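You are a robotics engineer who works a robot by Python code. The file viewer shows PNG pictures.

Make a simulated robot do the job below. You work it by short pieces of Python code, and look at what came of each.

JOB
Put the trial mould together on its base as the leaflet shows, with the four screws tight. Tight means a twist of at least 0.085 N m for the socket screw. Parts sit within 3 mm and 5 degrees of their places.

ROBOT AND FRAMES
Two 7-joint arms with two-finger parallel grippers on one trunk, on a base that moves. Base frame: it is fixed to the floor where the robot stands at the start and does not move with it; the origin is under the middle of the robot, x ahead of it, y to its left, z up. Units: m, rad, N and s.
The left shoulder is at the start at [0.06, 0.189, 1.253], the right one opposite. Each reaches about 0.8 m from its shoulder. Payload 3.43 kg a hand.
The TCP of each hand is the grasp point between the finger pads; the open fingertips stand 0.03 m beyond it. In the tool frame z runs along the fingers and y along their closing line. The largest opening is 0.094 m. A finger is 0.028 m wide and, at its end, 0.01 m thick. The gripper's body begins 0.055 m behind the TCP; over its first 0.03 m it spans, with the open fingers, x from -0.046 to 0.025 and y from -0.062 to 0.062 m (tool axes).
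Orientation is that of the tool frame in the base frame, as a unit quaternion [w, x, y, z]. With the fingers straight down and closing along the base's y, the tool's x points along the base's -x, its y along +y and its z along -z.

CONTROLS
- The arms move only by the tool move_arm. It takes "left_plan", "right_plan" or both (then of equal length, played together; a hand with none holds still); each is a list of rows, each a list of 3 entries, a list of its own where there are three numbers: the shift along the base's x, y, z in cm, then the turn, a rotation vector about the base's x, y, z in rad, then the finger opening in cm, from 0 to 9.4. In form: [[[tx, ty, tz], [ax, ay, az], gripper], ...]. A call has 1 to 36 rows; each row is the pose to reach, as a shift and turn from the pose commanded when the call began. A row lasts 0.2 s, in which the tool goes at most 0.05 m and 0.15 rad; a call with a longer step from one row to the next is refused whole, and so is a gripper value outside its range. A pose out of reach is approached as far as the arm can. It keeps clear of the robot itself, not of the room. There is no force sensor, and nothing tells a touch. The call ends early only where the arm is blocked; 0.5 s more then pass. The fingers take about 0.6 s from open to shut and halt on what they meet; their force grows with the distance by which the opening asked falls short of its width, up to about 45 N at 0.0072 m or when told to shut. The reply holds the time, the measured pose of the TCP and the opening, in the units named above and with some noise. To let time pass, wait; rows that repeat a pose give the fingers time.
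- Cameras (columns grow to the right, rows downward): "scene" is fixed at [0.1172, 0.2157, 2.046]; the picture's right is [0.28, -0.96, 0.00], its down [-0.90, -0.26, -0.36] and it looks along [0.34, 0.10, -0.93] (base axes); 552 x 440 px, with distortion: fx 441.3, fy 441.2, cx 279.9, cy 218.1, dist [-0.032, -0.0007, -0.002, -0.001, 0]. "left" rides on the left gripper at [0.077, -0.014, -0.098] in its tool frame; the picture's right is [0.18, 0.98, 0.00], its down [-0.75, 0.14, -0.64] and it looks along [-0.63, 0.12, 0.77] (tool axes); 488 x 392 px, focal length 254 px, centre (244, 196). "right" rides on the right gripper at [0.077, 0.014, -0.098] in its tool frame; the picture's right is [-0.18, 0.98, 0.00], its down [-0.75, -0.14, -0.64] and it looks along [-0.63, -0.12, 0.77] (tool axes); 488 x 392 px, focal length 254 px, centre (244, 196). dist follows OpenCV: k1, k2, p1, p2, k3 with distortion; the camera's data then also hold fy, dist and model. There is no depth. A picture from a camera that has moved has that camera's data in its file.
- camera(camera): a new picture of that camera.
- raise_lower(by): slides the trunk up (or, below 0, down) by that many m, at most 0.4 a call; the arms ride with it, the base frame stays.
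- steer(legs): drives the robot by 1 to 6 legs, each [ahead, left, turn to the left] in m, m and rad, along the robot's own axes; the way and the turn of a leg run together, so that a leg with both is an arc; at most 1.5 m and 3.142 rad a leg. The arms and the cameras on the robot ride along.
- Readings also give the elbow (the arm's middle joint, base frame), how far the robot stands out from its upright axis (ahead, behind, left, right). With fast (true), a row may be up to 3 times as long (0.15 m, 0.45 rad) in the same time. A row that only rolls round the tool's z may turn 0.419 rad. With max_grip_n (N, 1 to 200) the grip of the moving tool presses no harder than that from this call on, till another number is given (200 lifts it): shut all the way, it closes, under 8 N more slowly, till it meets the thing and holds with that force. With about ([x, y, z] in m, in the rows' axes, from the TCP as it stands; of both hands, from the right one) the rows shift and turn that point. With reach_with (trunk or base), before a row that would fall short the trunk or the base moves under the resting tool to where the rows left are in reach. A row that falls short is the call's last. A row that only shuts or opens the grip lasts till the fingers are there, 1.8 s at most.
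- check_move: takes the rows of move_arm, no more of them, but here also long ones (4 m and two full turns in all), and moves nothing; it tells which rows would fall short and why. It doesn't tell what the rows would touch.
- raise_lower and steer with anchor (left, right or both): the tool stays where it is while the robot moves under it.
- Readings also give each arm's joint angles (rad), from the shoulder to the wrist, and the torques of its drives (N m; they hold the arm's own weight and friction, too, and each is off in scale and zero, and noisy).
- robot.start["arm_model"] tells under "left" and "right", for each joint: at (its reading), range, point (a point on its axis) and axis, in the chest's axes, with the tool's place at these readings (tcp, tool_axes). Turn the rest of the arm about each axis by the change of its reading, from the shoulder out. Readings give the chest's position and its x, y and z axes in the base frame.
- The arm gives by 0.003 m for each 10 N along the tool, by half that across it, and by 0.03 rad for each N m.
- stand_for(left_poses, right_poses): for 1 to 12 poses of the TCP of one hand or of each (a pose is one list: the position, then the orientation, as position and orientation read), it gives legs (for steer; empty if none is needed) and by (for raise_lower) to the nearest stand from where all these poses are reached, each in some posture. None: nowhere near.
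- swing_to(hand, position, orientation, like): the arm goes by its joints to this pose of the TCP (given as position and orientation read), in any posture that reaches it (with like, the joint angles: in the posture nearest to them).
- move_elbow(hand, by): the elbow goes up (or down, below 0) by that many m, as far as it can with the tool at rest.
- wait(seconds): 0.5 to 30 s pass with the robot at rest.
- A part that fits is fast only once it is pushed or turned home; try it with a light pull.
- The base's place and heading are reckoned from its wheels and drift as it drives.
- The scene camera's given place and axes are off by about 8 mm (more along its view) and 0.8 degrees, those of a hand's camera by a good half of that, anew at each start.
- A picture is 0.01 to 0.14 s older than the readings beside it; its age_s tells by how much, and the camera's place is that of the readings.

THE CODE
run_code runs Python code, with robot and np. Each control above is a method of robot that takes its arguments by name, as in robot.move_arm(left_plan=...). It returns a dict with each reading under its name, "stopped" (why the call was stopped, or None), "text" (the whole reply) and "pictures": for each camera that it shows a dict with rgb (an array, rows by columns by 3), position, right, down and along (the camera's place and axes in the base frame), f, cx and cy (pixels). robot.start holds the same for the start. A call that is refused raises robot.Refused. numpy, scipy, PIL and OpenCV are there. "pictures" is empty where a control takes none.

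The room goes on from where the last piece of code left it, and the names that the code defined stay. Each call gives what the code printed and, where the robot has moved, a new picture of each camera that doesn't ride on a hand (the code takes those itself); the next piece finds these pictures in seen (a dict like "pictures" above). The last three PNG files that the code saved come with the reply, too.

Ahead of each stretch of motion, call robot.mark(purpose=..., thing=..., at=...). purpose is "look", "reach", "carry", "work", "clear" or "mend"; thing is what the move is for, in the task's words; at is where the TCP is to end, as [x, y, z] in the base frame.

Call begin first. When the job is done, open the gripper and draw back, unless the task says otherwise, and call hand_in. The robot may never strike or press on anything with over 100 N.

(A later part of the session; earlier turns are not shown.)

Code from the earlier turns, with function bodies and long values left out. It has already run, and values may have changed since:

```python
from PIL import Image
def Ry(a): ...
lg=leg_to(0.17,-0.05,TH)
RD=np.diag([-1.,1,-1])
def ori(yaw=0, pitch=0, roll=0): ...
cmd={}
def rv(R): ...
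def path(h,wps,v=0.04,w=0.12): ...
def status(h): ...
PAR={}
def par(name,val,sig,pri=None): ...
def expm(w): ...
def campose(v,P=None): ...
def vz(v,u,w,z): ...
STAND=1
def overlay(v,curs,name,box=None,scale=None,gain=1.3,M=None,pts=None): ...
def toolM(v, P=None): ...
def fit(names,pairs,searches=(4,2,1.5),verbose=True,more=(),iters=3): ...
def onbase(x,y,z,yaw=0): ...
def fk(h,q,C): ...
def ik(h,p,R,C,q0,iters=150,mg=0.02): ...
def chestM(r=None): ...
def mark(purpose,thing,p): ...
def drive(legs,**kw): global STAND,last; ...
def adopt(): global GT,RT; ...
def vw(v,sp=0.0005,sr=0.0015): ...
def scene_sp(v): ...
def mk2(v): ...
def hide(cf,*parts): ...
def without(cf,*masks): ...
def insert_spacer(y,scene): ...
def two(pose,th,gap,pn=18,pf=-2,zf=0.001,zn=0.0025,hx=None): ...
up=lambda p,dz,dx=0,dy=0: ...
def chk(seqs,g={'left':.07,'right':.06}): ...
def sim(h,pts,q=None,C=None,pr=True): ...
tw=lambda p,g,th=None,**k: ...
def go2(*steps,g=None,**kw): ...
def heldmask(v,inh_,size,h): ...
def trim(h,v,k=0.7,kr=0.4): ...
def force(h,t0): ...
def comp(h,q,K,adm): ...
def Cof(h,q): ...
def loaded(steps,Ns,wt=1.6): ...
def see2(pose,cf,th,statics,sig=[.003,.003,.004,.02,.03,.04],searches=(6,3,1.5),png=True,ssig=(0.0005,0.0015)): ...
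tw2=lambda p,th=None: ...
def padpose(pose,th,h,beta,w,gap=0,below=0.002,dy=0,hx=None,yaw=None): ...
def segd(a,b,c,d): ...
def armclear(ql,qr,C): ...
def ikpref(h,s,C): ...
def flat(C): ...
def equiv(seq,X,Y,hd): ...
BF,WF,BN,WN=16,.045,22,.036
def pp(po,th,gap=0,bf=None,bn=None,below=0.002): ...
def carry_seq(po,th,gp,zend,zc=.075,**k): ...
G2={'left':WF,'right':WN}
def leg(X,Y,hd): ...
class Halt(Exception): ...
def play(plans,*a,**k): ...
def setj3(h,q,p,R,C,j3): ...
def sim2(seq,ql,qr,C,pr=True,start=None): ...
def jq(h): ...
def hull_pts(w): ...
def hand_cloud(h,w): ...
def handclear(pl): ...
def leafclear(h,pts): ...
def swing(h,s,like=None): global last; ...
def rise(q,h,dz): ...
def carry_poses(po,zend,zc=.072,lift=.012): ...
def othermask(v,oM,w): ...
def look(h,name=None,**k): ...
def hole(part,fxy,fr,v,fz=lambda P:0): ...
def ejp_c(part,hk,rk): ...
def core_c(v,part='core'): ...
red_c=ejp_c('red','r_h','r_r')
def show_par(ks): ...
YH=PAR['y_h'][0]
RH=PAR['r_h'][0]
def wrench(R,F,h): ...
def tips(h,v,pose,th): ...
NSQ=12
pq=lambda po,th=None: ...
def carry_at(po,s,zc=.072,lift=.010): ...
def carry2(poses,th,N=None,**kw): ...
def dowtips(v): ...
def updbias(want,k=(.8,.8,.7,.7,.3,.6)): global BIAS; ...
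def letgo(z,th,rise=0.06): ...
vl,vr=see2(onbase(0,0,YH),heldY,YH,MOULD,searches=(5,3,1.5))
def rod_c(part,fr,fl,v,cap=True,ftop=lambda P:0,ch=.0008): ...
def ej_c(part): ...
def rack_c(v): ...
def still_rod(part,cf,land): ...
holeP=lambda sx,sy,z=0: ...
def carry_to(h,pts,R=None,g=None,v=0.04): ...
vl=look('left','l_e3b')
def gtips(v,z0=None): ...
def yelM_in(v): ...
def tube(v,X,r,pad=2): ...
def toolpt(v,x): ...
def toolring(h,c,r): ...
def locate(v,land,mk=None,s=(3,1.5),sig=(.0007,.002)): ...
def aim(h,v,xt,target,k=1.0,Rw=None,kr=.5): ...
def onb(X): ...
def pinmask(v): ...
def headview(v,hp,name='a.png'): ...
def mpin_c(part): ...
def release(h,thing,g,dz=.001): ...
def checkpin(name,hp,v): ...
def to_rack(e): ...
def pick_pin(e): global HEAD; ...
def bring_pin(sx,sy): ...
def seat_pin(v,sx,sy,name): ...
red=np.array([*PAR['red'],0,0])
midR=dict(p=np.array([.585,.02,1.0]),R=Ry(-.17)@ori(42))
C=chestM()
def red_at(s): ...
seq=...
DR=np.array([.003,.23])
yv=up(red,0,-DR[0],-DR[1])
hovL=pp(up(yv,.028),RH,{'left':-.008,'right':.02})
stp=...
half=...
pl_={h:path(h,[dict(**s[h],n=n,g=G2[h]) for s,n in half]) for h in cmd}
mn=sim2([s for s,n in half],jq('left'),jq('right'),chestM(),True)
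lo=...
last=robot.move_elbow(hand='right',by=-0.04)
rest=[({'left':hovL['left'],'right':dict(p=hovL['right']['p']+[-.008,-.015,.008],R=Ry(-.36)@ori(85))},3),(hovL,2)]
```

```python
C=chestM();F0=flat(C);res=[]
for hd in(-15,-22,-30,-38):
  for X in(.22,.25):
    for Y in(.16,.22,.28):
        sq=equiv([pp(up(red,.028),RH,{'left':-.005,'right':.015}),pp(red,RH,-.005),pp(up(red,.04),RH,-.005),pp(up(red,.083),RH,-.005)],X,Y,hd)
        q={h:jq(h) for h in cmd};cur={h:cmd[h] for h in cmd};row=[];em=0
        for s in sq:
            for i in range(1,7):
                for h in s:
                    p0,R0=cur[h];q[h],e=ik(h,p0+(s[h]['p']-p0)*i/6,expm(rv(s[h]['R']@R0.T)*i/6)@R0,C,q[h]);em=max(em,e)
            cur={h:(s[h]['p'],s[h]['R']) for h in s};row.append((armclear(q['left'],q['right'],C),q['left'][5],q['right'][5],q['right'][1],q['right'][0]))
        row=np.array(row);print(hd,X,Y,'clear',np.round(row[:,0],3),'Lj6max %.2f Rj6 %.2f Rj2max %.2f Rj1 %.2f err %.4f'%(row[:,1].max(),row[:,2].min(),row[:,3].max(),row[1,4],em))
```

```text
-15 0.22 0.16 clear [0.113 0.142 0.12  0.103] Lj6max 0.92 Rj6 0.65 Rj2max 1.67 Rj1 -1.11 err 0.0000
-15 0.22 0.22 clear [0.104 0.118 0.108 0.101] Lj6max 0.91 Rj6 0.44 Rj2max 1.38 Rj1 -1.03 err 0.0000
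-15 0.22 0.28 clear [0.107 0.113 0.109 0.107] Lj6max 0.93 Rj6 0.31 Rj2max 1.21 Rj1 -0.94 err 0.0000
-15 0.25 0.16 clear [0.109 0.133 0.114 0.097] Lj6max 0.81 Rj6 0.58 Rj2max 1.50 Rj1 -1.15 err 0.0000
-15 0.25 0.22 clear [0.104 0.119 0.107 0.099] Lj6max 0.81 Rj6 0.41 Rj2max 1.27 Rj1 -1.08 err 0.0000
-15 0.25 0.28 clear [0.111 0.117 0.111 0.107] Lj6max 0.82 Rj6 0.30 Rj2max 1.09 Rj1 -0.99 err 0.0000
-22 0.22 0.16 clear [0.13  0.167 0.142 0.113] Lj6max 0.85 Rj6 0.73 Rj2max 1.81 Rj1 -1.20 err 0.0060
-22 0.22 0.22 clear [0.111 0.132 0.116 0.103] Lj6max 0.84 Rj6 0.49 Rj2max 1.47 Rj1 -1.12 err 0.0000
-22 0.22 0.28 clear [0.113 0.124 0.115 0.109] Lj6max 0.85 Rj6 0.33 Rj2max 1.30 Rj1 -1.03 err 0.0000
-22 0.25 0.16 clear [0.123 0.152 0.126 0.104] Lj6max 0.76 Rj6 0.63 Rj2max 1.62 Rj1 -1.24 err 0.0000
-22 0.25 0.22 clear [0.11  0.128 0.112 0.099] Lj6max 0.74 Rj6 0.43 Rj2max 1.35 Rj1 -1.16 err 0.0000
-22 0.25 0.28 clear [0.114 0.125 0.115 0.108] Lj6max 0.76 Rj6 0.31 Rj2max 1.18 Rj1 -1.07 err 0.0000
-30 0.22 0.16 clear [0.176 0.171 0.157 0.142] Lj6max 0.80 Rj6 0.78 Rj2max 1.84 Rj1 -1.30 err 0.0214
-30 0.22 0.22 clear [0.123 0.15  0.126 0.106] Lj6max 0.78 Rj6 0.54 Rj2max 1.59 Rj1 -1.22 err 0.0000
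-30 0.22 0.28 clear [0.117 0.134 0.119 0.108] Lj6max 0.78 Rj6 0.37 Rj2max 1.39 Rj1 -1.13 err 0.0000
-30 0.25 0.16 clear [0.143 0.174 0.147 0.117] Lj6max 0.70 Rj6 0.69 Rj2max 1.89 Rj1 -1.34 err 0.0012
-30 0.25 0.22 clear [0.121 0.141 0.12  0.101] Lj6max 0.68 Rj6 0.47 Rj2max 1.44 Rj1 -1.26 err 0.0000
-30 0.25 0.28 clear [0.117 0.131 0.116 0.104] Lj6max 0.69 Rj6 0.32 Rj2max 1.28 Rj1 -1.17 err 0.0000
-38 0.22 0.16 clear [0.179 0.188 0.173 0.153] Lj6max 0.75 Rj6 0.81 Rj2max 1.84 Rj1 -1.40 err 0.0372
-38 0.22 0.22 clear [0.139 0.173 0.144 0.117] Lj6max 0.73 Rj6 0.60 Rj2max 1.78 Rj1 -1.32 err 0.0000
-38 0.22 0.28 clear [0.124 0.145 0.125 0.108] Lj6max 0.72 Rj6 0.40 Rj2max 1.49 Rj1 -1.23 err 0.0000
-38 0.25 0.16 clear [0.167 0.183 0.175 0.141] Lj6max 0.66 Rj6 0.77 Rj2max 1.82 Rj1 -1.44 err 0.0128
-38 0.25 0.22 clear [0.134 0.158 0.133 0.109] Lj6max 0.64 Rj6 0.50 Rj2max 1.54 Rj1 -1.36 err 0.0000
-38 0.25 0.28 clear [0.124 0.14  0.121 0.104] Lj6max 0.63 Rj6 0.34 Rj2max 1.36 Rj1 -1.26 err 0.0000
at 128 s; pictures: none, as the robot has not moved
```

```python
def sens(q):
    p,R,pts,ax=fk('right',q,C);J=np.vstack([np.cross(ax,p-pts).T,ax.T]);n=np.linalg.svd(J)[2][-1];n*=np.sign(n[2]);return np.round(n,2),round((fk('right',q+n*1e-3,C)[2][3][2]-pts[3][2])/1e-3,4)
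print('worked',sens(np.array([-1.096,0.806,0.7,0.93,-0.494,0.607,0.382])));print('failed',sens(np.array([-0.585,0.621,0.387,2.012,-0.01,0.12,0.424])),sens(np.array([-0.998,0.754,0.672,1.361,-1.105,0.269,0.581])))
for j3 in(.75,.85,.95,1.05,1.15):
    b=setj3('right',jq('right'),*cmd['right'],C,j3);print(np.round(b,2),round(fk('right',b,C)[2][3][2],4),sens(b)[1],round(sim2([s for s,n in rest]+[pp(yv,RH,-.005)]+[pp(red_at(s),RH,-.005) for s in np.linspace(0,1,6)],jq('left'),b,C,False),3))
print(last['text'])
```

```text
worked (array([ 0.  , -0.25,  0.68, -0.63,  0.14,  0.18, -0.17]), np.float64(-0.0411))
failed (array([ 0.  , -0.43,  0.76, -0.47,  0.01,  0.14, -0.01]), np.float64(-0.0096)) (array([-0.  , -0.27,  0.55, -0.43,  0.46,  0.06, -0.47]), np.float64(-0.0178))
[-1.    0.71  0.75  1.3  -1.03  0.28  0.5 ] 1.3876 -0.0201 0.104
[-1.    0.67  0.85  1.22 -0.94  0.3   0.41] 1.3837 -0.0232 0.108
[-1.    0.62  0.95  1.13 -0.87  0.32  0.33] 1.3792 -0.0267 0.113
[-1.    0.58  1.05  1.04 -0.79  0.34  0.25] 1.374 -0.0308 0.118
[-1.    0.54  1.15  0.94 -0.72  0.37  0.18] 1.3681 -0.0353 0.124
time_s: 128.0
left_position: [0.4636, 0.603, 0.9561]
left_orientation: [-0.062, 0.433, 0.89, -0.125]
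left_gripper_width: 0.0448
left_joint angles: [0.251, 1.033, 0.218, 1.436, -0.04, 0.73, -1.634]
left_joint torques: [-0.14, -14.93, -8.32, -2.39, -0.01, 0.41, 0.09]
left_elbow: [0.3967, 0.533, 1.3821]
right_position: [0.4442, 0.4396, 0.9553]
right_orientation: [-0.156, 0.827, -0.537, 0.049]
right_gripper_width: 0.0358
right_joint angles: [-0.998, 0.728, 0.712, 1.332, -1.054, 0.276, 0.529]
right_joint torques: [0.39, -13.39, -8.26, -3.54, -0.15, 0.17, 0.09]
right_elbow: [0.3846, 0.2627, 1.3902]
trunk travel left (down, up): [-0.859, 0.131]
robot x, y, heading: [0.2243, 0.1342, 0.507]
stands out: [0.546, 0.259, 0.4, 0.28]
chest position: [0.226, 0.1349, 1.2845]
chest axes: [[0.8723, 0.4889, -0.0017], [-0.4889, 0.8723, -0.0015], [0.0008, 0.0022, 1.0]]
at 128 s; pictures: none, as the robot has not moved
```

```python
mark('reach','red plate',pp(red,RH)['left']['p'])
for i in range(6):
    last=robot.move_elbow(hand='right',by=float(1.368-last['right_elbow'][2]));print(last['time_s'],last['stopped'],jq('right'),last['right_elbow'][2])
    if jq('right')[2]>1.08: break
print(status('right'))
print(sim2([s for s,n in rest]+[pp(yv,RH,-.005)]+[pp(red_at(s),RH,-.005) for s in np.linspace(0,1,6)],jq('left'),jq('right'),chestM()))
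```

```text
128.8 None [-0.998  0.679  0.794  1.271 -0.974  0.291  0.445] 1.3874
129.5 None [-0.998  0.611  0.913  1.178 -0.867  0.316  0.333] 1.3802
130.3 None [-0.998  0.548  1.042  1.065 -0.77   0.347  0.23 ] 1.3727
130.7 None [-0.998  0.55   1.042  1.065 -0.771  0.347  0.232] 1.3727
131.2 None [-0.998  0.55   1.04   1.066 -0.771  0.347  0.232] 1.3727
131.7 None [-0.998  0.55   1.042  1.066 -0.771  0.347  0.232] 1.3727
right p=[0.6206 0.0599 0.9539] err_mm=[ 0.6 -0.1 -1.1] rot_mrad=[ 3. -0. -2.] w=0.0358
[ 0.18  1.16  0.06  1.46 -0.01  0.74 -1.59] [-1.07  0.81  0.83  0.93 -0.7   0.44  0.03] 0.115 0.0
[ 0.18  1.16  0.06  1.46 -0.01  0.74 -1.59] [-1.09  0.9   0.77  0.87 -0.71  0.48 -0.02] 0.112 0.0
[ 0.18  1.25  0.06  1.39 -0.01  0.73 -1.59] [-1.06  1.11  0.62  0.74 -0.64  0.52 -0.13] 0.115 0.0
[ 0.18  1.19  0.06  1.43 -0.01  0.75 -1.59] [-1.06  1.04  0.63  0.78 -0.62  0.53 -0.14] 0.113 0.0
[ 0.07  1.05  0.08  1.58  0.03  0.71 -1.51] [-1.03  0.71  0.87  0.99 -0.77  0.43 -0.01] 0.111 0.0
[-0.05  0.95  0.09  1.68  0.09  0.7  -1.44] [-0.99  0.41  1.06  1.17 -0.9   0.36  0.1 ] 0.116 0.0
[-0.18  0.92  0.1   1.71  0.14  0.67 -1.36] [-0.94  0.18  1.3   1.24 -1.08  0.31  0.24] 0.131 0.0
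[-0.31  0.92  0.11  1.72  0.2   0.66 -1.28] [-0.88 -0.08  1.54  1.3  -1.23  0.26  0.33] 0.152 0.0
[-0.44  0.94  0.1   1.69  0.25  0.67 -1.19] [-0.78 -0.28  1.64  1.47 -1.61  0.22  0.63] 0.173 0.0
0.11122492826027623
at 132 s; pictures: scene
```

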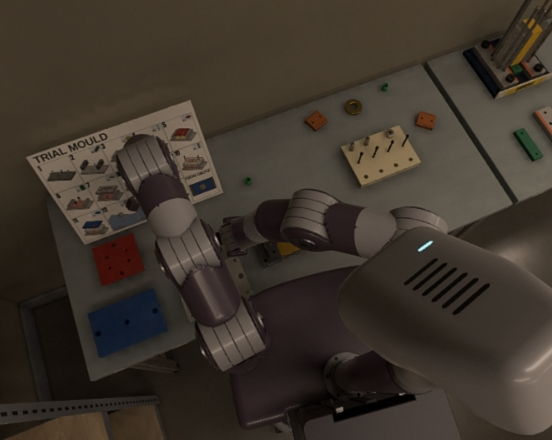

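```python
import inspect
names=[n for n,v in list(globals().items()) if callable(v) and getattr(v,'__module__',None) in (None,'__main__',__name__) and not n.startswith('_')]
print(len(names)); print(names)
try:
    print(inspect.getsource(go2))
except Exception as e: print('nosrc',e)
print(status())
for r in rest: print(r)
print(G2,WF,WN,BF,BN,NSQ,DR,RH,YH)
print(yv,hovL)
```

```text
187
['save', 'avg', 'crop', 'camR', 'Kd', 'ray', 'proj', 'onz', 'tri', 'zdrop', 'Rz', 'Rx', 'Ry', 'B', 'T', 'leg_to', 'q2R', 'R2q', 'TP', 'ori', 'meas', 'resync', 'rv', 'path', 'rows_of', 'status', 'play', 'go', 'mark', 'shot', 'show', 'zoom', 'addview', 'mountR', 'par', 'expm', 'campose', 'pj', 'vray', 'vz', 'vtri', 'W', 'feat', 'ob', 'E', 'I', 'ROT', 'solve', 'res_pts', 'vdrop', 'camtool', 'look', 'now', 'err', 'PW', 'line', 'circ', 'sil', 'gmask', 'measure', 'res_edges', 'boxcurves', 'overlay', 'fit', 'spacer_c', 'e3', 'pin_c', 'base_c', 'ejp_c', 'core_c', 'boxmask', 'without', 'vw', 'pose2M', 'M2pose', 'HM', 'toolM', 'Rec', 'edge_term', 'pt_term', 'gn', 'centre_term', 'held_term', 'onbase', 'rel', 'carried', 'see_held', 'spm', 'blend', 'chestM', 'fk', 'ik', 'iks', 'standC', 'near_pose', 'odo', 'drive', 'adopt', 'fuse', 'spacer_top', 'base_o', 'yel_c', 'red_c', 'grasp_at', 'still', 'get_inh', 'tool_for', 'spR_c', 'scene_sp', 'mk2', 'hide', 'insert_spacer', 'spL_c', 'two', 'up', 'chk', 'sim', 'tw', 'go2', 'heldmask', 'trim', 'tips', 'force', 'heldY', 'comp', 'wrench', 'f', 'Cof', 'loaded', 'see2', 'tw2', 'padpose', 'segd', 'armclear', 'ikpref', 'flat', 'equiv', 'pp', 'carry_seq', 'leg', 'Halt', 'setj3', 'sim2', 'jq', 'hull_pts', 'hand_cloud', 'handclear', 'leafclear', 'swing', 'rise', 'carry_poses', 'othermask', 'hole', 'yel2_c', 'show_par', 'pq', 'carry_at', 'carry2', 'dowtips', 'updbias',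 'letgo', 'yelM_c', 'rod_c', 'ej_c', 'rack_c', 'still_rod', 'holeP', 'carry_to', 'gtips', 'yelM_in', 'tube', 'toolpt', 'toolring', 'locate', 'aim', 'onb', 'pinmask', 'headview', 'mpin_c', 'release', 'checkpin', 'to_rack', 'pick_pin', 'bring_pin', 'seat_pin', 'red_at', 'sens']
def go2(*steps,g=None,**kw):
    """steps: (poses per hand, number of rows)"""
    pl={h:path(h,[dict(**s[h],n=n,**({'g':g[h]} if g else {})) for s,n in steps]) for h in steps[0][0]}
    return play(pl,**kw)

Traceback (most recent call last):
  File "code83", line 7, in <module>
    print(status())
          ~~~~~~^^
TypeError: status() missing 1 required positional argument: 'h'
at 132 s; pictures: none, as the robot has not moved
```

```python
np.set_printoptions(precision=4,suppress=True,linewidth=170)
for h in cmd: print(h,cmd[h][0],rv(cmd[h][1]@RD.T),jq(h))
for s,n in rest: print(n,{h:(s[h]['p'],rv(s[h]['R']@RD.T)) for h in s})
print(G2,WF,WN,BF,BN,NSQ,DR,RH,YH)
print(yv)
for k in PAR:
    if not k.startswith('vw_'): print(k,PAR[k])
print(seen.keys())
Image.fromarray(seen['scene']['rgb']).resize((1104,880),Image.LANCZOS).save('a.png') if 'scene' in seen else None
```

```text
left [0.7394 0.1765 0.9569] [-0.2179  0.2214 -1.5754] [ 0.251  1.079  0.073  1.541 -0.042  0.728 -1.634]
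right [0.62  0.06  0.955] [-0.2159 -0.2813  1.2964] [-0.998  0.55   1.042  1.066 -0.771  0.347  0.232]
3 {'left': (array([0.7494, 0.1465, 0.9369]), array([-0.2179,  0.2214, -1.5754])), 'right': (array([0.6339, 0.1182, 0.9415]), array([-0.2668, -0.2912,  1.4662]))}
2 {'left': (array([0.7494, 0.1465, 0.9369]), array([-0.2179,  0.2214, -1.5754])), 'right': (array([0.6419, 0.1332, 0.9335]), array([-0.303 , -0.2982,  1.5341]))}
{'left': 0.045, 'right': 0.036} 0.045 0.036 16 22 12 [0.003 0.23 ] 0.006595078911725143 0.008556699267869262
[ 0.7135  0.1471  0.8827 -0.0159  0.      0.    ]
he_left [ 0.001  -0.0019 -0.0021  0.0045 -0.0004  0.0108]
he_right [-0.0051  0.004  -0.006   0.0016  0.0013 -0.0077]
he_scene [ 0.0045 -0.0021 -0.0123  0.0049 -0.0099 -0.0054]
st0 [-0.0005 -0.0087  0.0001 -0.0002 -0.0004 -0.0212]
base [ 0.5986 -0.1009  0.8759 -0.0169]
yel [ 0.7131  0.177   0.8848 -0.0172]
red [ 0.7165  0.3771  0.8827 -0.0159]
core [ 0.5328  0.16    0.8973 -0.0176]
blue [ 0.5355  0.3998  0.8984 -0.0088]
b_size [0.0644 0.1144]
b_bolt [0.05  0.104]
scr [0.047  0.0769]
dow [0.024  0.0769 0.0531]
gui [0.043  0.0427]
y_size [0.0579 0.0599]
ej [0.016  0.0275]
c_size [0.0597 0.0897]
pil [0.0769]
fin [0.0134 0.0478 0.0297]
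rail [ 0.0241  0.0216  0.0392 -0.0642]
s_size [0.0596 0.0126 0.0436]
s_r [0.0042 0.0036]
sp2 [ 0.5958 -0.4048  0.9026  1.6309]
b_h [0.0161]
b_r [0.0047 0.003 ]
pin_r [0.0039 0.0048]
y_h [0.0086]
r_h [0.0066]
c_h [0.0209]
bl_h [0.02]
y_r [0.0052 0.0057]
r_r [0.0053 0.0031]
c_r [0.0035 0.0073]
sp2f [ 0.5968 -0.1774  0.9837 -0.0166 -0.004  -0.0046]
sp2a [ 0.5366 -0.4474  0.9029  1.5493]
s_ch [0.0004]
held [ 0.5984 -0.1009  0.8852 -0.0175 -0.0029  0.0038]
st2 [ 0.0002  0.     -0.      0.0005 -0.0003  0.0006]
spR [ 0.5971 -0.178   0.9197 -0.0177]
sp1 [ 0.7969 -0.1784  0.9048 -1.3064]
spL [ 0.6    -0.024   0.9195 -0.0166]
st3 [0. 0. 0. 0. 0. 0.]
p_ch [0.0005]
yel2 [ 0.7126  0.1774  0.8849 -0.0167]
yelM [ 0.5986 -0.1011  0.8845 -0.0153]
e_dim [0.0029 0.0443 0.0055]
ej0 [ 0.6617 -0.517   0.9333  0.     -0.0014  0.0044]
ej1 [ 0.6626 -0.4669  0.933   0.     -0.003   0.0064]
ej2 [ 0.6634 -0.4172  0.9302 -0.     -0.0036 -0.0013]
ej3 [ 0.6648 -0.3674  0.9314 -0.      0.0019  0.011 ]
rack [ 0.713  -0.4431  0.885  -0.0172]
rk_size [0.0699 0.0998 0.0251]
rk_row [-0.05    0.0498  0.006 ]
m_dim [0.0029 0.05  ]
pFL [ 0.6153 -0.0735  0.9475 -0.      0.0061 -0.0028]
pFR [ 0.6142 -0.1286  0.9478  0.     -0.0018  0.0099]
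pNL [ 0.5831 -0.0733  0.9477 -0.      0.003   0.0013]
pNR [ 0.582  -0.1283  0.9478  0.      0.0018  0.0095]
dict_keys(['scene'])
at 132 s; pictures: a.png
```

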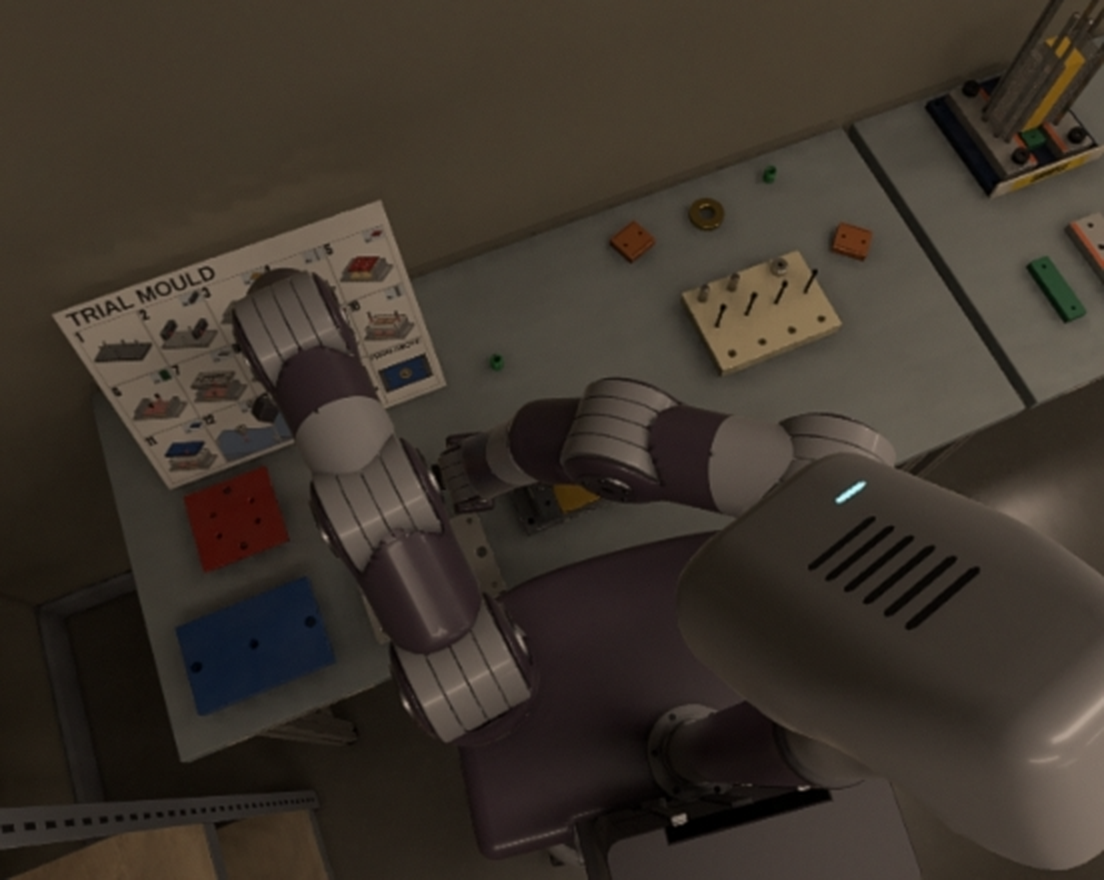

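```python
print(leafclear('left',[(s['left']['p']+[DR[0],DR[1],0],s['left']['R'],.045) for s,n in rest]))
print(sim2([s for s,n in rest],jq('left'),jq('right'),chestM()))
pl={h:path(h,[dict(**s[h],n=n,g=G2[h]) for s,n in rest]) for h in cmd};print(handclear(pl))
r=play(pl,max_grip_n=200)
C=flat(chestM());STA=(C[0,3],C[1,3],np.degrees(np.arctan2(C[1,0],C[0,0])));print(STA,armclear(jq('left'),jq('right'),chestM()))
print(leg(STA[0]+DR[0],STA[1]+DR[1],STA[2]))
```

```text
[34. 34.]
[ 0.18  1.16  0.06  1.46 -0.01  0.74 -1.59] [-1.07  0.81  0.83  0.93 -0.7   0.44  0.03] 0.115 0.0
[ 0.18  1.16  0.06  1.46 -0.01  0.74 -1.59] [-1.09  0.9   0.77  0.87 -0.71  0.48 -0.02] 0.112 0.0
0.11200700963132036
[71. 50. 35. 31. 27.]
t 133.3 left p=[0.7499 0.1497 0.9361] err_mm=[ 0.6  3.3 -0.8] rot_mrad=[ 2.  1. -2.] w=0.0448
t 133.3 right p=[0.6414 0.1344 0.9325] err_mm=[-0.5  1.2 -0.9] rot_mrad=[ 2.  7. -1.] w=0.0358
(np.float64(0.2579488057691061), np.float64(-0.035310813308217705), np.float64(-9.880161563629573)) 0.11171484051166877
[np.float64(-0.036509733559678764), np.float64(0.22710358727990465), np.float64(2.4851287260868272e-17)]
at 133 s; pictures: scene
```

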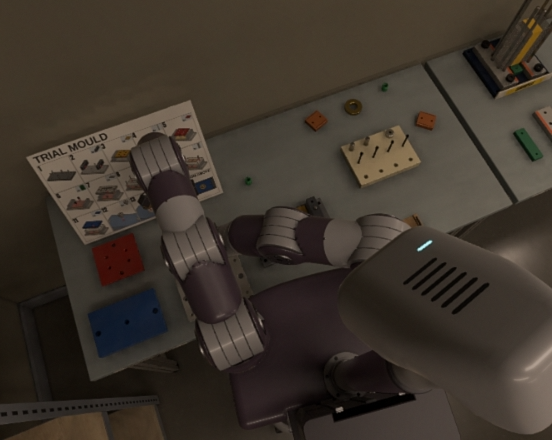

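```python
mark('reach','red plate',[0.7524,0.3765,0.9369])
drive([leg(STA[0]+DR[0],STA[1]+DR[1],STA[2])])
vl=look('left','l_r1');vr=look('right','r_r1')
o,_=campose(vl)
overlay(vl,red_c(vl),'a.png',box=(0,0,488,392),scale=2.2);overlay(vr,red_c(vr),'b.png',box=(0,0,488,392),scale=2.2)
```

```text
robot at [0.2591 0.1991] yaw -0.17328825569675885 ['left p=[0.7539 0.3821 0.935 ] err_mm=[ 3.3 -0.7 -1.8] rot_mrad=[-2. -1. -2.] w=0.0448', 'right p=[0.6467 0.3675 0.9328] err_mm=[ 3.6 -1.7 -0.5] rot_mrad=[-4.  0. -5.] w=0.0358']
l_r1 tool [0.7537 0.383  0.935 ] err_mm [ 3.11  0.22 -1.8 ] rot_mrad [-1.9  0.1 -3.7]
r_r1 tool [0.6465 0.3678 0.933 ] err_mm [ 3.38 -1.39 -0.38] rot_mrad [-3.6 -0.9 -3.1]
at 136 s; pictures: scene, a.png, b.png
```

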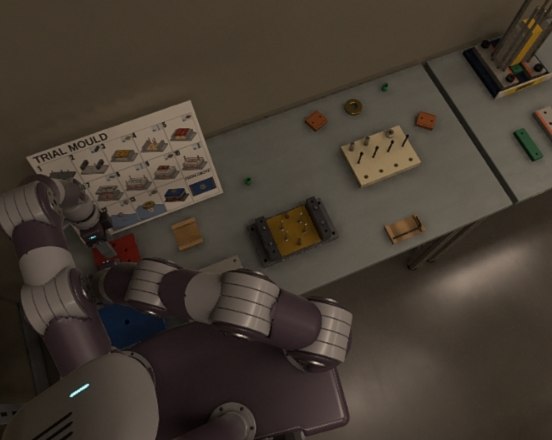

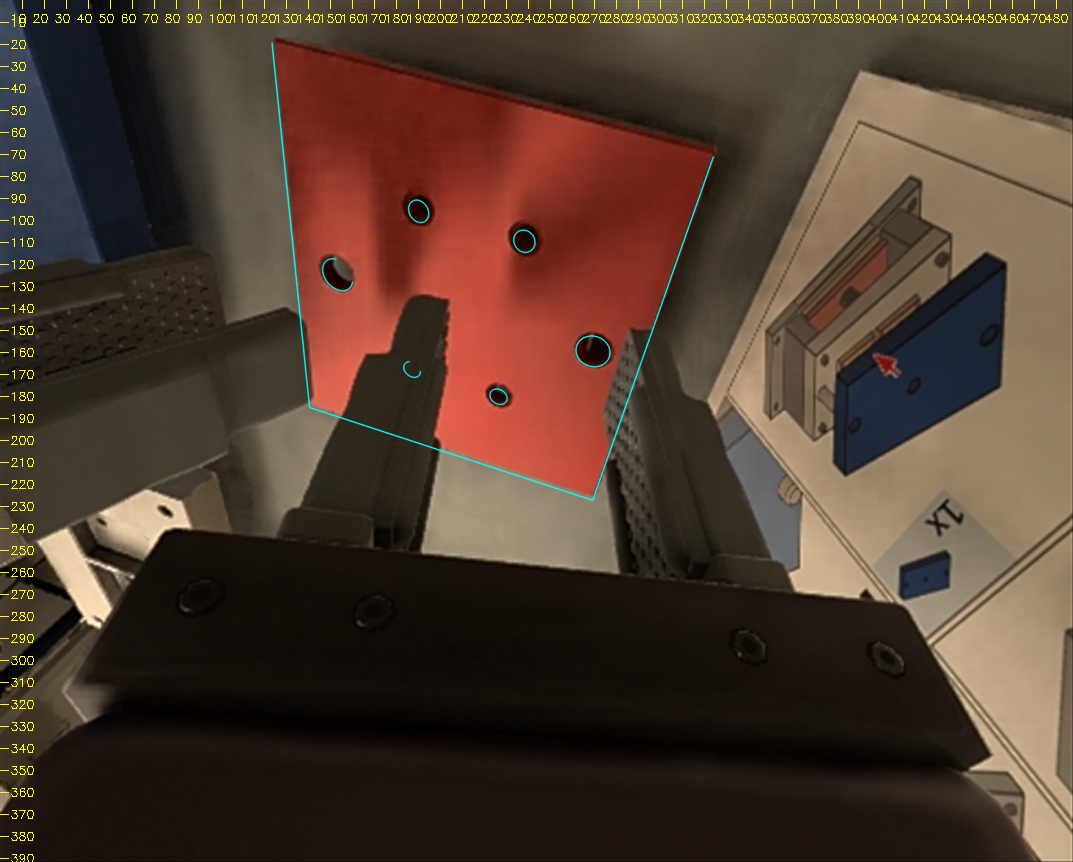

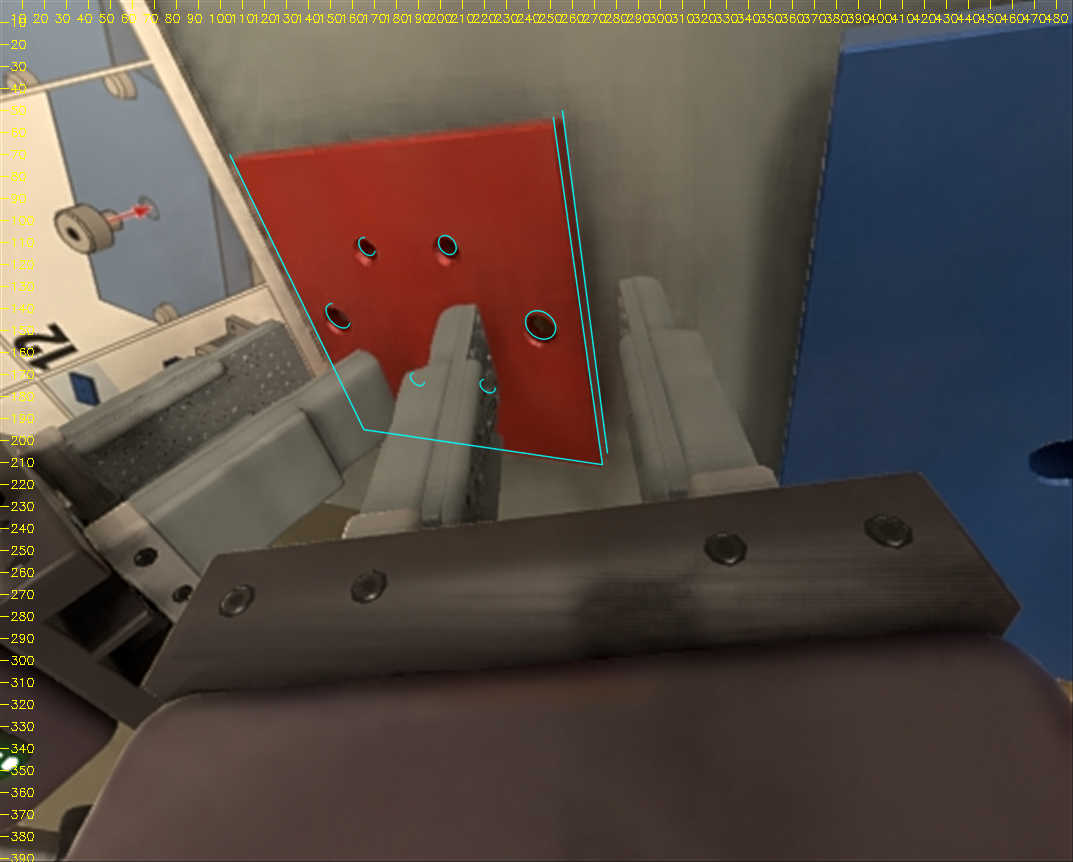

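```python
M=fit(['st%d'%STAND,vw(vl),vw(vr)],[(vl,red_c),(vr,red_c)],(4,3,1.5))
adopt()
par('red',PAR['red'],[.001,.001,.0005,.005]);
M=fit([vw(vl),vw(vr)],[(vl,red_c),(vr,red_c)],(1.5,))
red=np.r_[PAR['red'],0,0]
print(tips('left',vl,red,RH));print(tips('right',vr,red,RH))
for h,v in(('left',vl),('right',vr)):
    A=toolM(v);print(h,(A[:3,3]-cmd[h][0])*1000,rv(A[:3,:3]@cmd[h][1].T)*1000, pp(red,RH,.003)[h]['p']-A[:3,3])
overlay(vl,red_c(vl),'a.png',box=(100,0,350,250),M=M);overlay(vr,red_c(vr),'b.png',box=(80,30,330,250),M=M)
```

```text
st4 [-0.69 -0.55  0.17  0.3  -0.22 -1.66] +- [0.88 0.44 0.26 0.56 0.66 1.65]
vw_l_r1 [-0.03  0.53  0.73 -0.43 -0.49 -1.36] +- [0.38 0.39 0.32 1.28 1.31 1.31]
vw_r_r1 [ 0.02 -0.53 -0.26 -0.92  0.58  0.46] +- [0.38 0.39 0.34 1.25 1.17 1.29]
n 290 median|r| px 0.203
vw_l_r1 [-0.1  -0.04  0.55 -0.03  0.23 -0.59] +- [0.21 0.23 0.2  1.17 1.21 1.11]
vw_r_r1 [ 0.02 -0.54 -0.26 -0.87  0.6   0.35] +- [0.18 0.24 0.26 1.14 1.09 1.05]
n 300 median|r| px 0.194
gap -14.7 y 5.6 tips below underside -25.0 -25.0 free finger over top 30.8
gap 8.2 y -11.9 tips below underside -22.5 -22.6 free finger over top 29.3
left [ 2.9414  0.1847 -1.2463] [-1.9708  0.3013 -4.3168] [ 0.0098 -0.0058 -0.027 ]
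right [ 3.3133 -2.0054 -0.7383] [-4.4749 -0.3282 -2.7137] [ 0.0154  0.0114 -0.0245]
at 136 s; pictures: a.png, b.png
```

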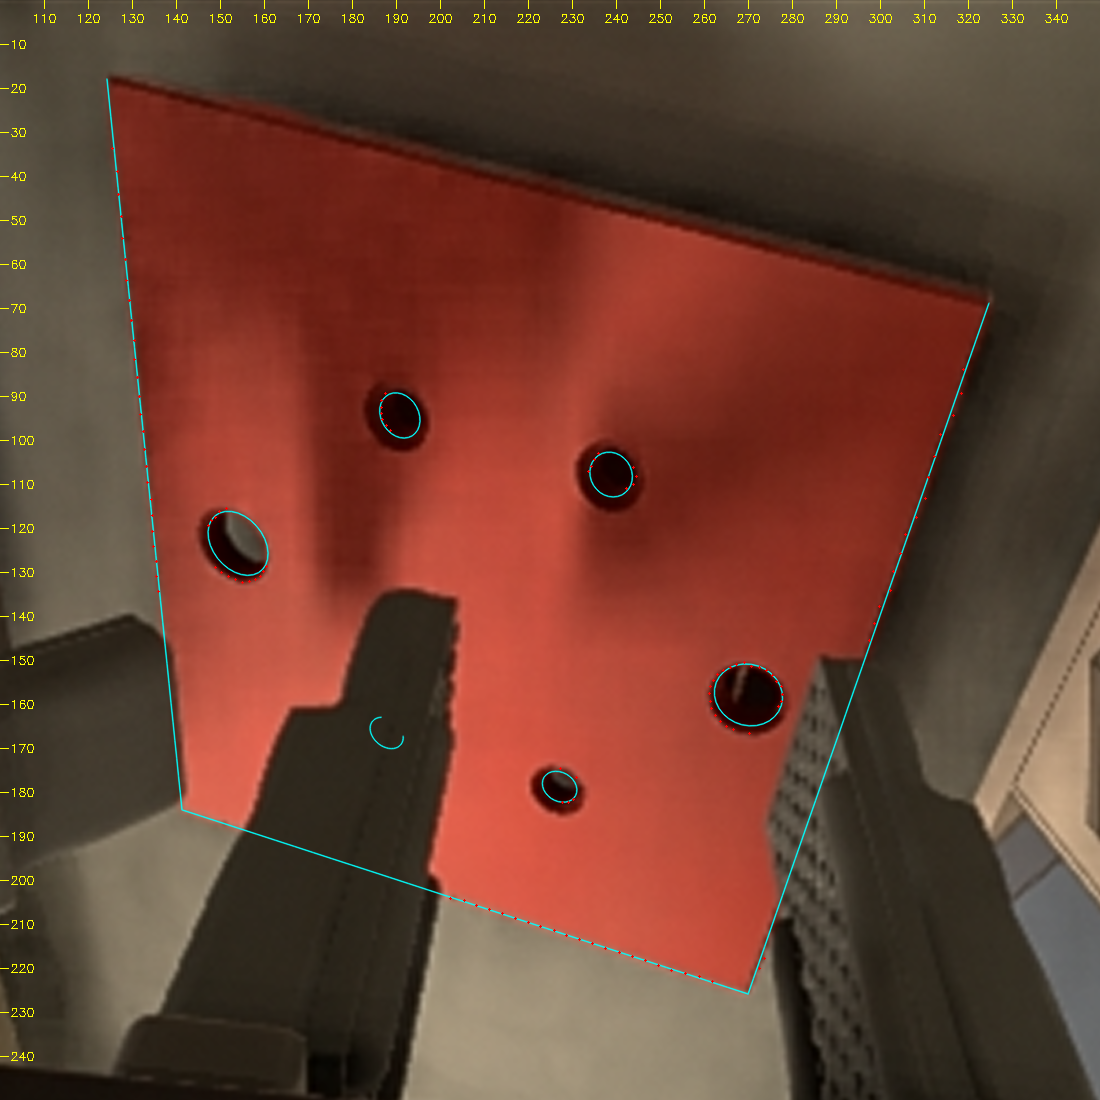

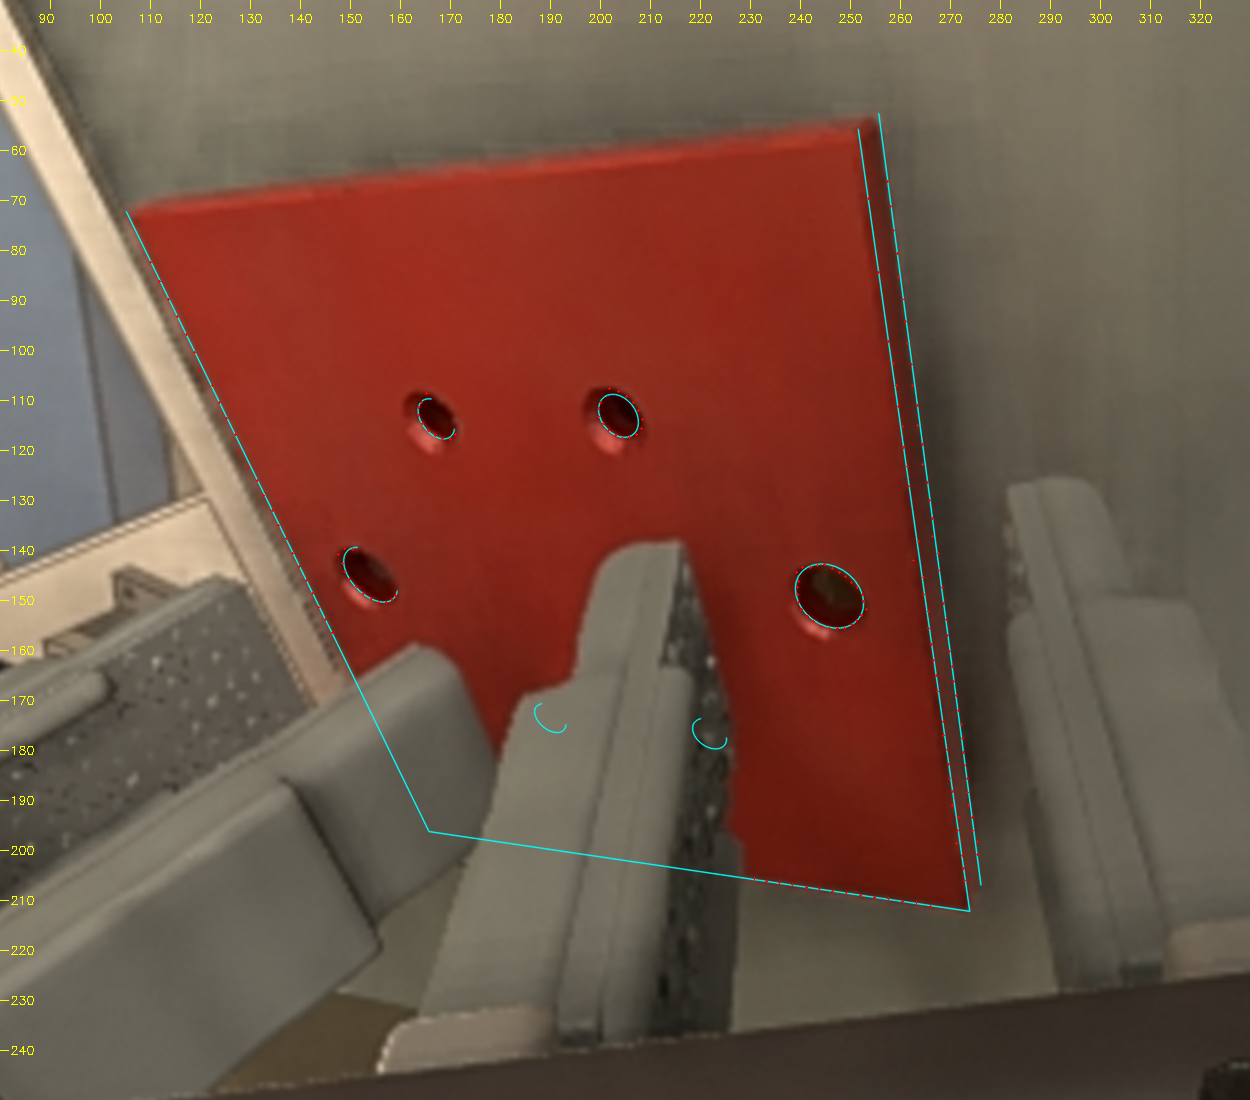

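```python
trim('left',vl,.8,.5);trim('right',vr,.8,.5)
s1=pp(up(red,.012),RH,.003);s2=pp(red,RH,.002)
pl={h:path(h,[dict(**s1[h],n=2),dict(**s2[h],n=2)]) for h in cmd}
print(leafclear('left',pl['left']),handclear(pl),sim2([s1,s2],jq('left'),jq('right'),chestM()))
chk([s1,s2],G2)
```

```text
[ 0.18  1.22  0.05  1.38 -0.01  0.76 -1.58] [-1.08  1.02  0.67  0.79 -0.66  0.51 -0.09] 0.111 0.0
[ 0.18  1.25  0.06  1.36 -0.01  0.75 -1.58] [-1.07  1.06  0.66  0.77 -0.67  0.5  -0.09] 0.115 0.0
[25. 17. 14. 12.] [24. 22. 21. 20.] 0.11087082465841551
every row is in reach
at 136 s; pictures: scene
```

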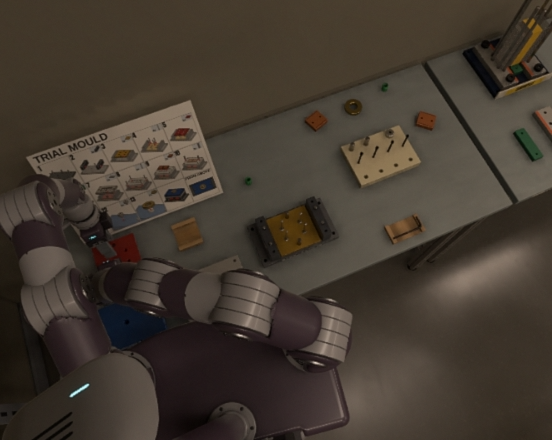

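```python
print(vz(vl,860/2.2,72/2.2,.861),vz(vl,722/2.2,370/2.2,.861),vz(vr,150/2.2,0,.861),vz(vr,205/2.2,110/2.2,.861))
```

```text
[0.8031 0.4556 0.861 ] [0.8017 0.3694 0.861 ] [0.8009 0.2713 0.861 ] [0.8009 0.3036 0.861 ]
at 136 s; pictures: none, as the robot has not moved
```

```python
mark('reach','red plate',s2['left']['p'])
r=play(pl)
vl,vr=see2(red,ejp_c('held','r_h','r_r'),RH,[],sig=[.0003,.0003,.0002,.002,.001,.001],searches=(3,1.5),ssig=(.001,.002))
```

```text
t 136.9 left p=[0.7622 0.3748 0.9086] err_mm=[-0.2 -1.5 -0.3] rot_mrad=[-1.  2. -4.] w=0.0448
t 136.9 right p=[0.6643 0.3758 0.9078] err_mm=[ 1.4 -2.1 -0.6] rot_mrad=[-2.  1. -3.] w=0.0358
l86 tool [0.7621 0.3752 0.9094] err_mm [-0.29 -1.11  0.45] rot_mrad [-0.8  1.7 -3.6]
r87 tool [0.6647 0.3765 0.9079] err_mm [ 1.84 -1.43 -0.59] rot_mrad [-1.8 -0.2 -2.7]
  plate [716.6 377.2 882.7 -16.8  -0.1   0.1] on base [109.89 479.95   6.79   0.04  -0.06   0.1 ]
  tips gap 1.6 y -1.9 tips below underside 2.3 2.3 free finger over top 3.6 gap 1.3 y -2.3 tips below underside 2.0 1.9 free finger over top 4.9
  corr [ 0.  -0.7 -0.7  0.3  0.2  0.2] [-1.2 -0.7  0.6 -0.4 -0.5  1. ] res 0.19
at 137 s; pictures: scene, a.png, b.png
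```

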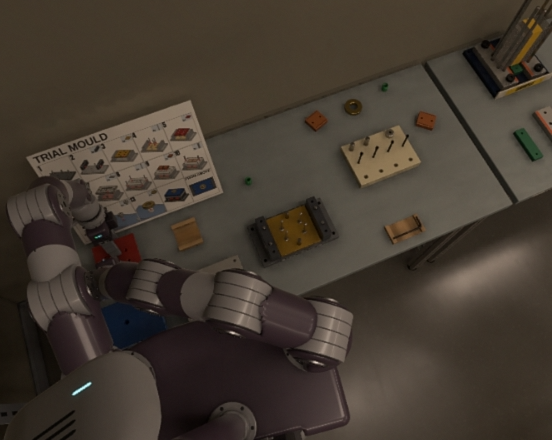

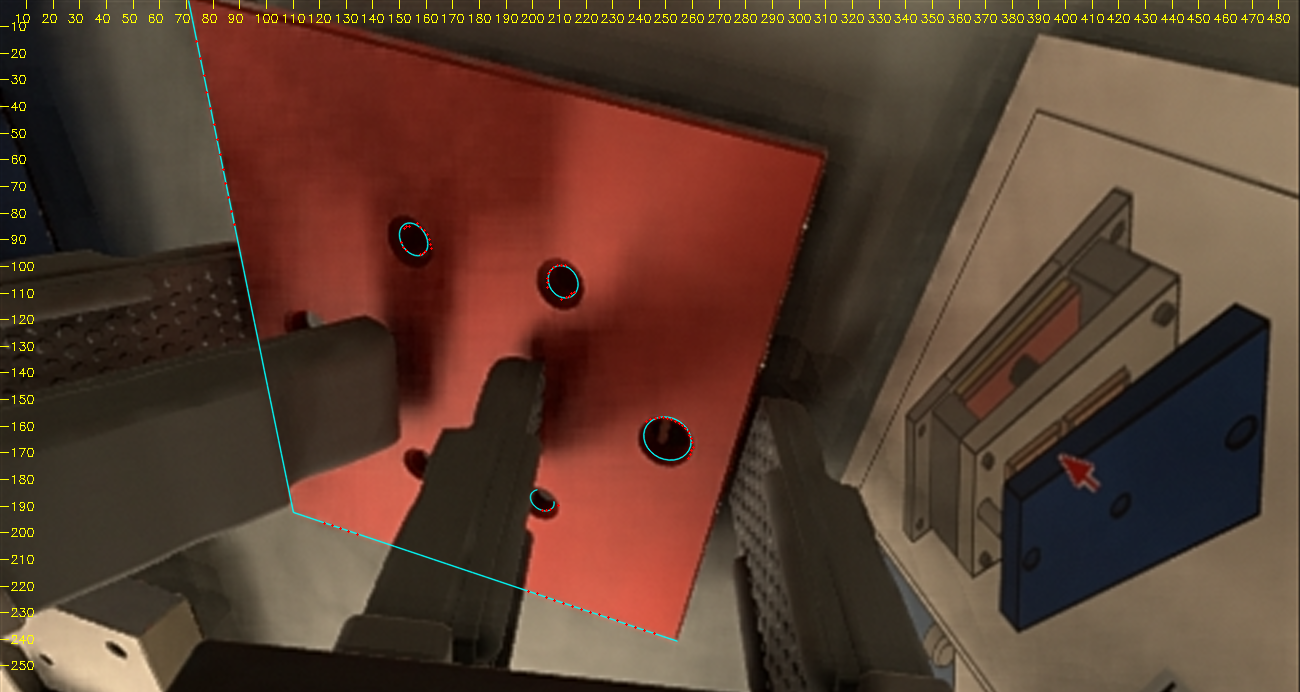

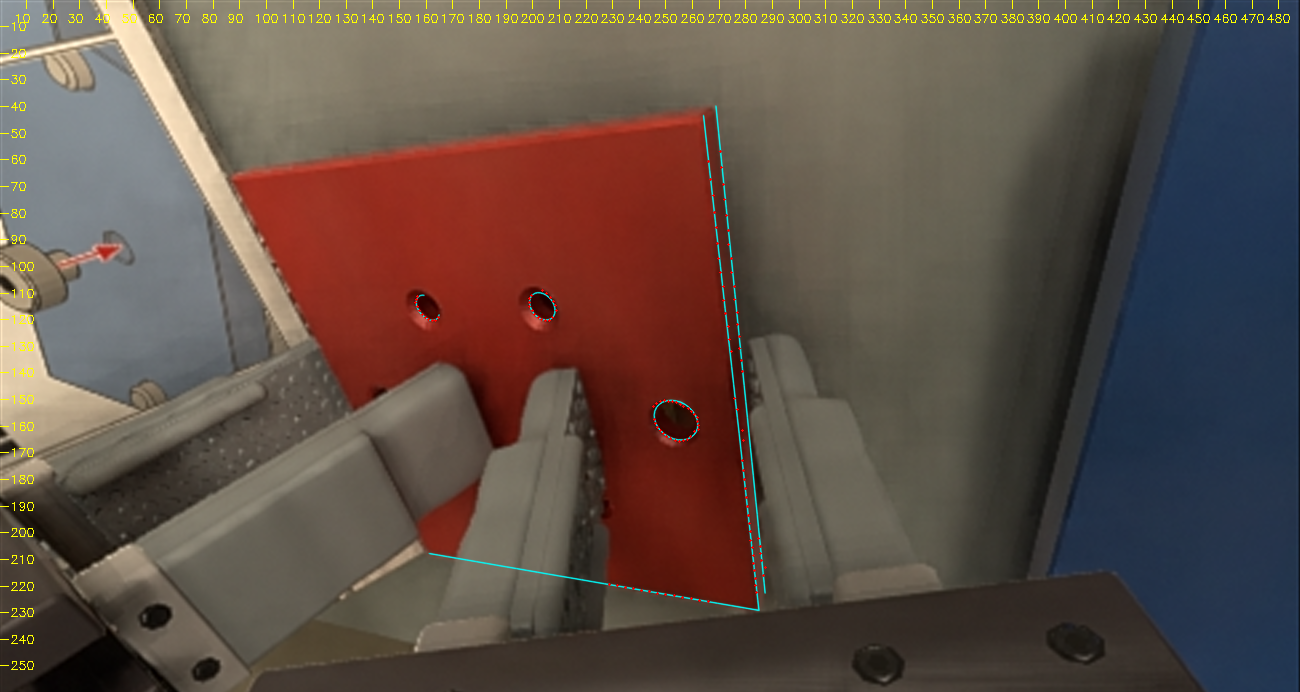

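```python
trim('left',vl,.6,.3);trim('right',vr,.6,.3)
mark('carry','red plate',pq(onbase(0,0,YH+RH),RH)['left']['p'])
st=loaded([pq(red,RH),pq(red,RH),pq(up(red,.012),RH)],[4,NSQ,NSQ])
go2((st[0],1),(st[1],1),(st[2],2))
vl,vr=see2(up(red,.012),ejp_c('held','r_h','r_r'),RH,[])
```

```text
t 138.0 left p=[0.7594 0.3756 0.9206] err_mm=[ 4.7 -0.8  1.1] rot_mrad=[ -1. -18.  -4.] w=0.0463
t 138.0 right p=[0.6659 0.3774 0.9225] err_mm=[-3.3 -1.3 -0.3] rot_mrad=[-7. 15. -3.] w=0.037
l88 tool [0.76   0.3755 0.9213] err_mm [ 5.32 -0.88  1.75] rot_mrad [ -0.7 -18.3  -3.7]
r89 tool [0.6657 0.3781 0.9209] err_mm [-3.51 -0.57 -1.87] rot_mrad [-6.7 14.8 -3. ]
  plate [716.8 378.2 895.3 -21.4  -0.5   6. ] on base [110.13 481.02  19.44  -4.57  -0.56   5.95]
  tips gap 0.0 y -1.4 tips below underside 2.5 2.5 free finger over top 3.5 gap 0.3 y -1.7 tips below underside 2.4 2.3 free finger over top 5.0
  corr [ 0.   0.3 -0.3  0.3 -0.2 -0.8] [-0.  -0.4  0.3  0.1 -0.2  0.3] res 0.19
at 138 s; pictures: scene, a.png, b.png
```

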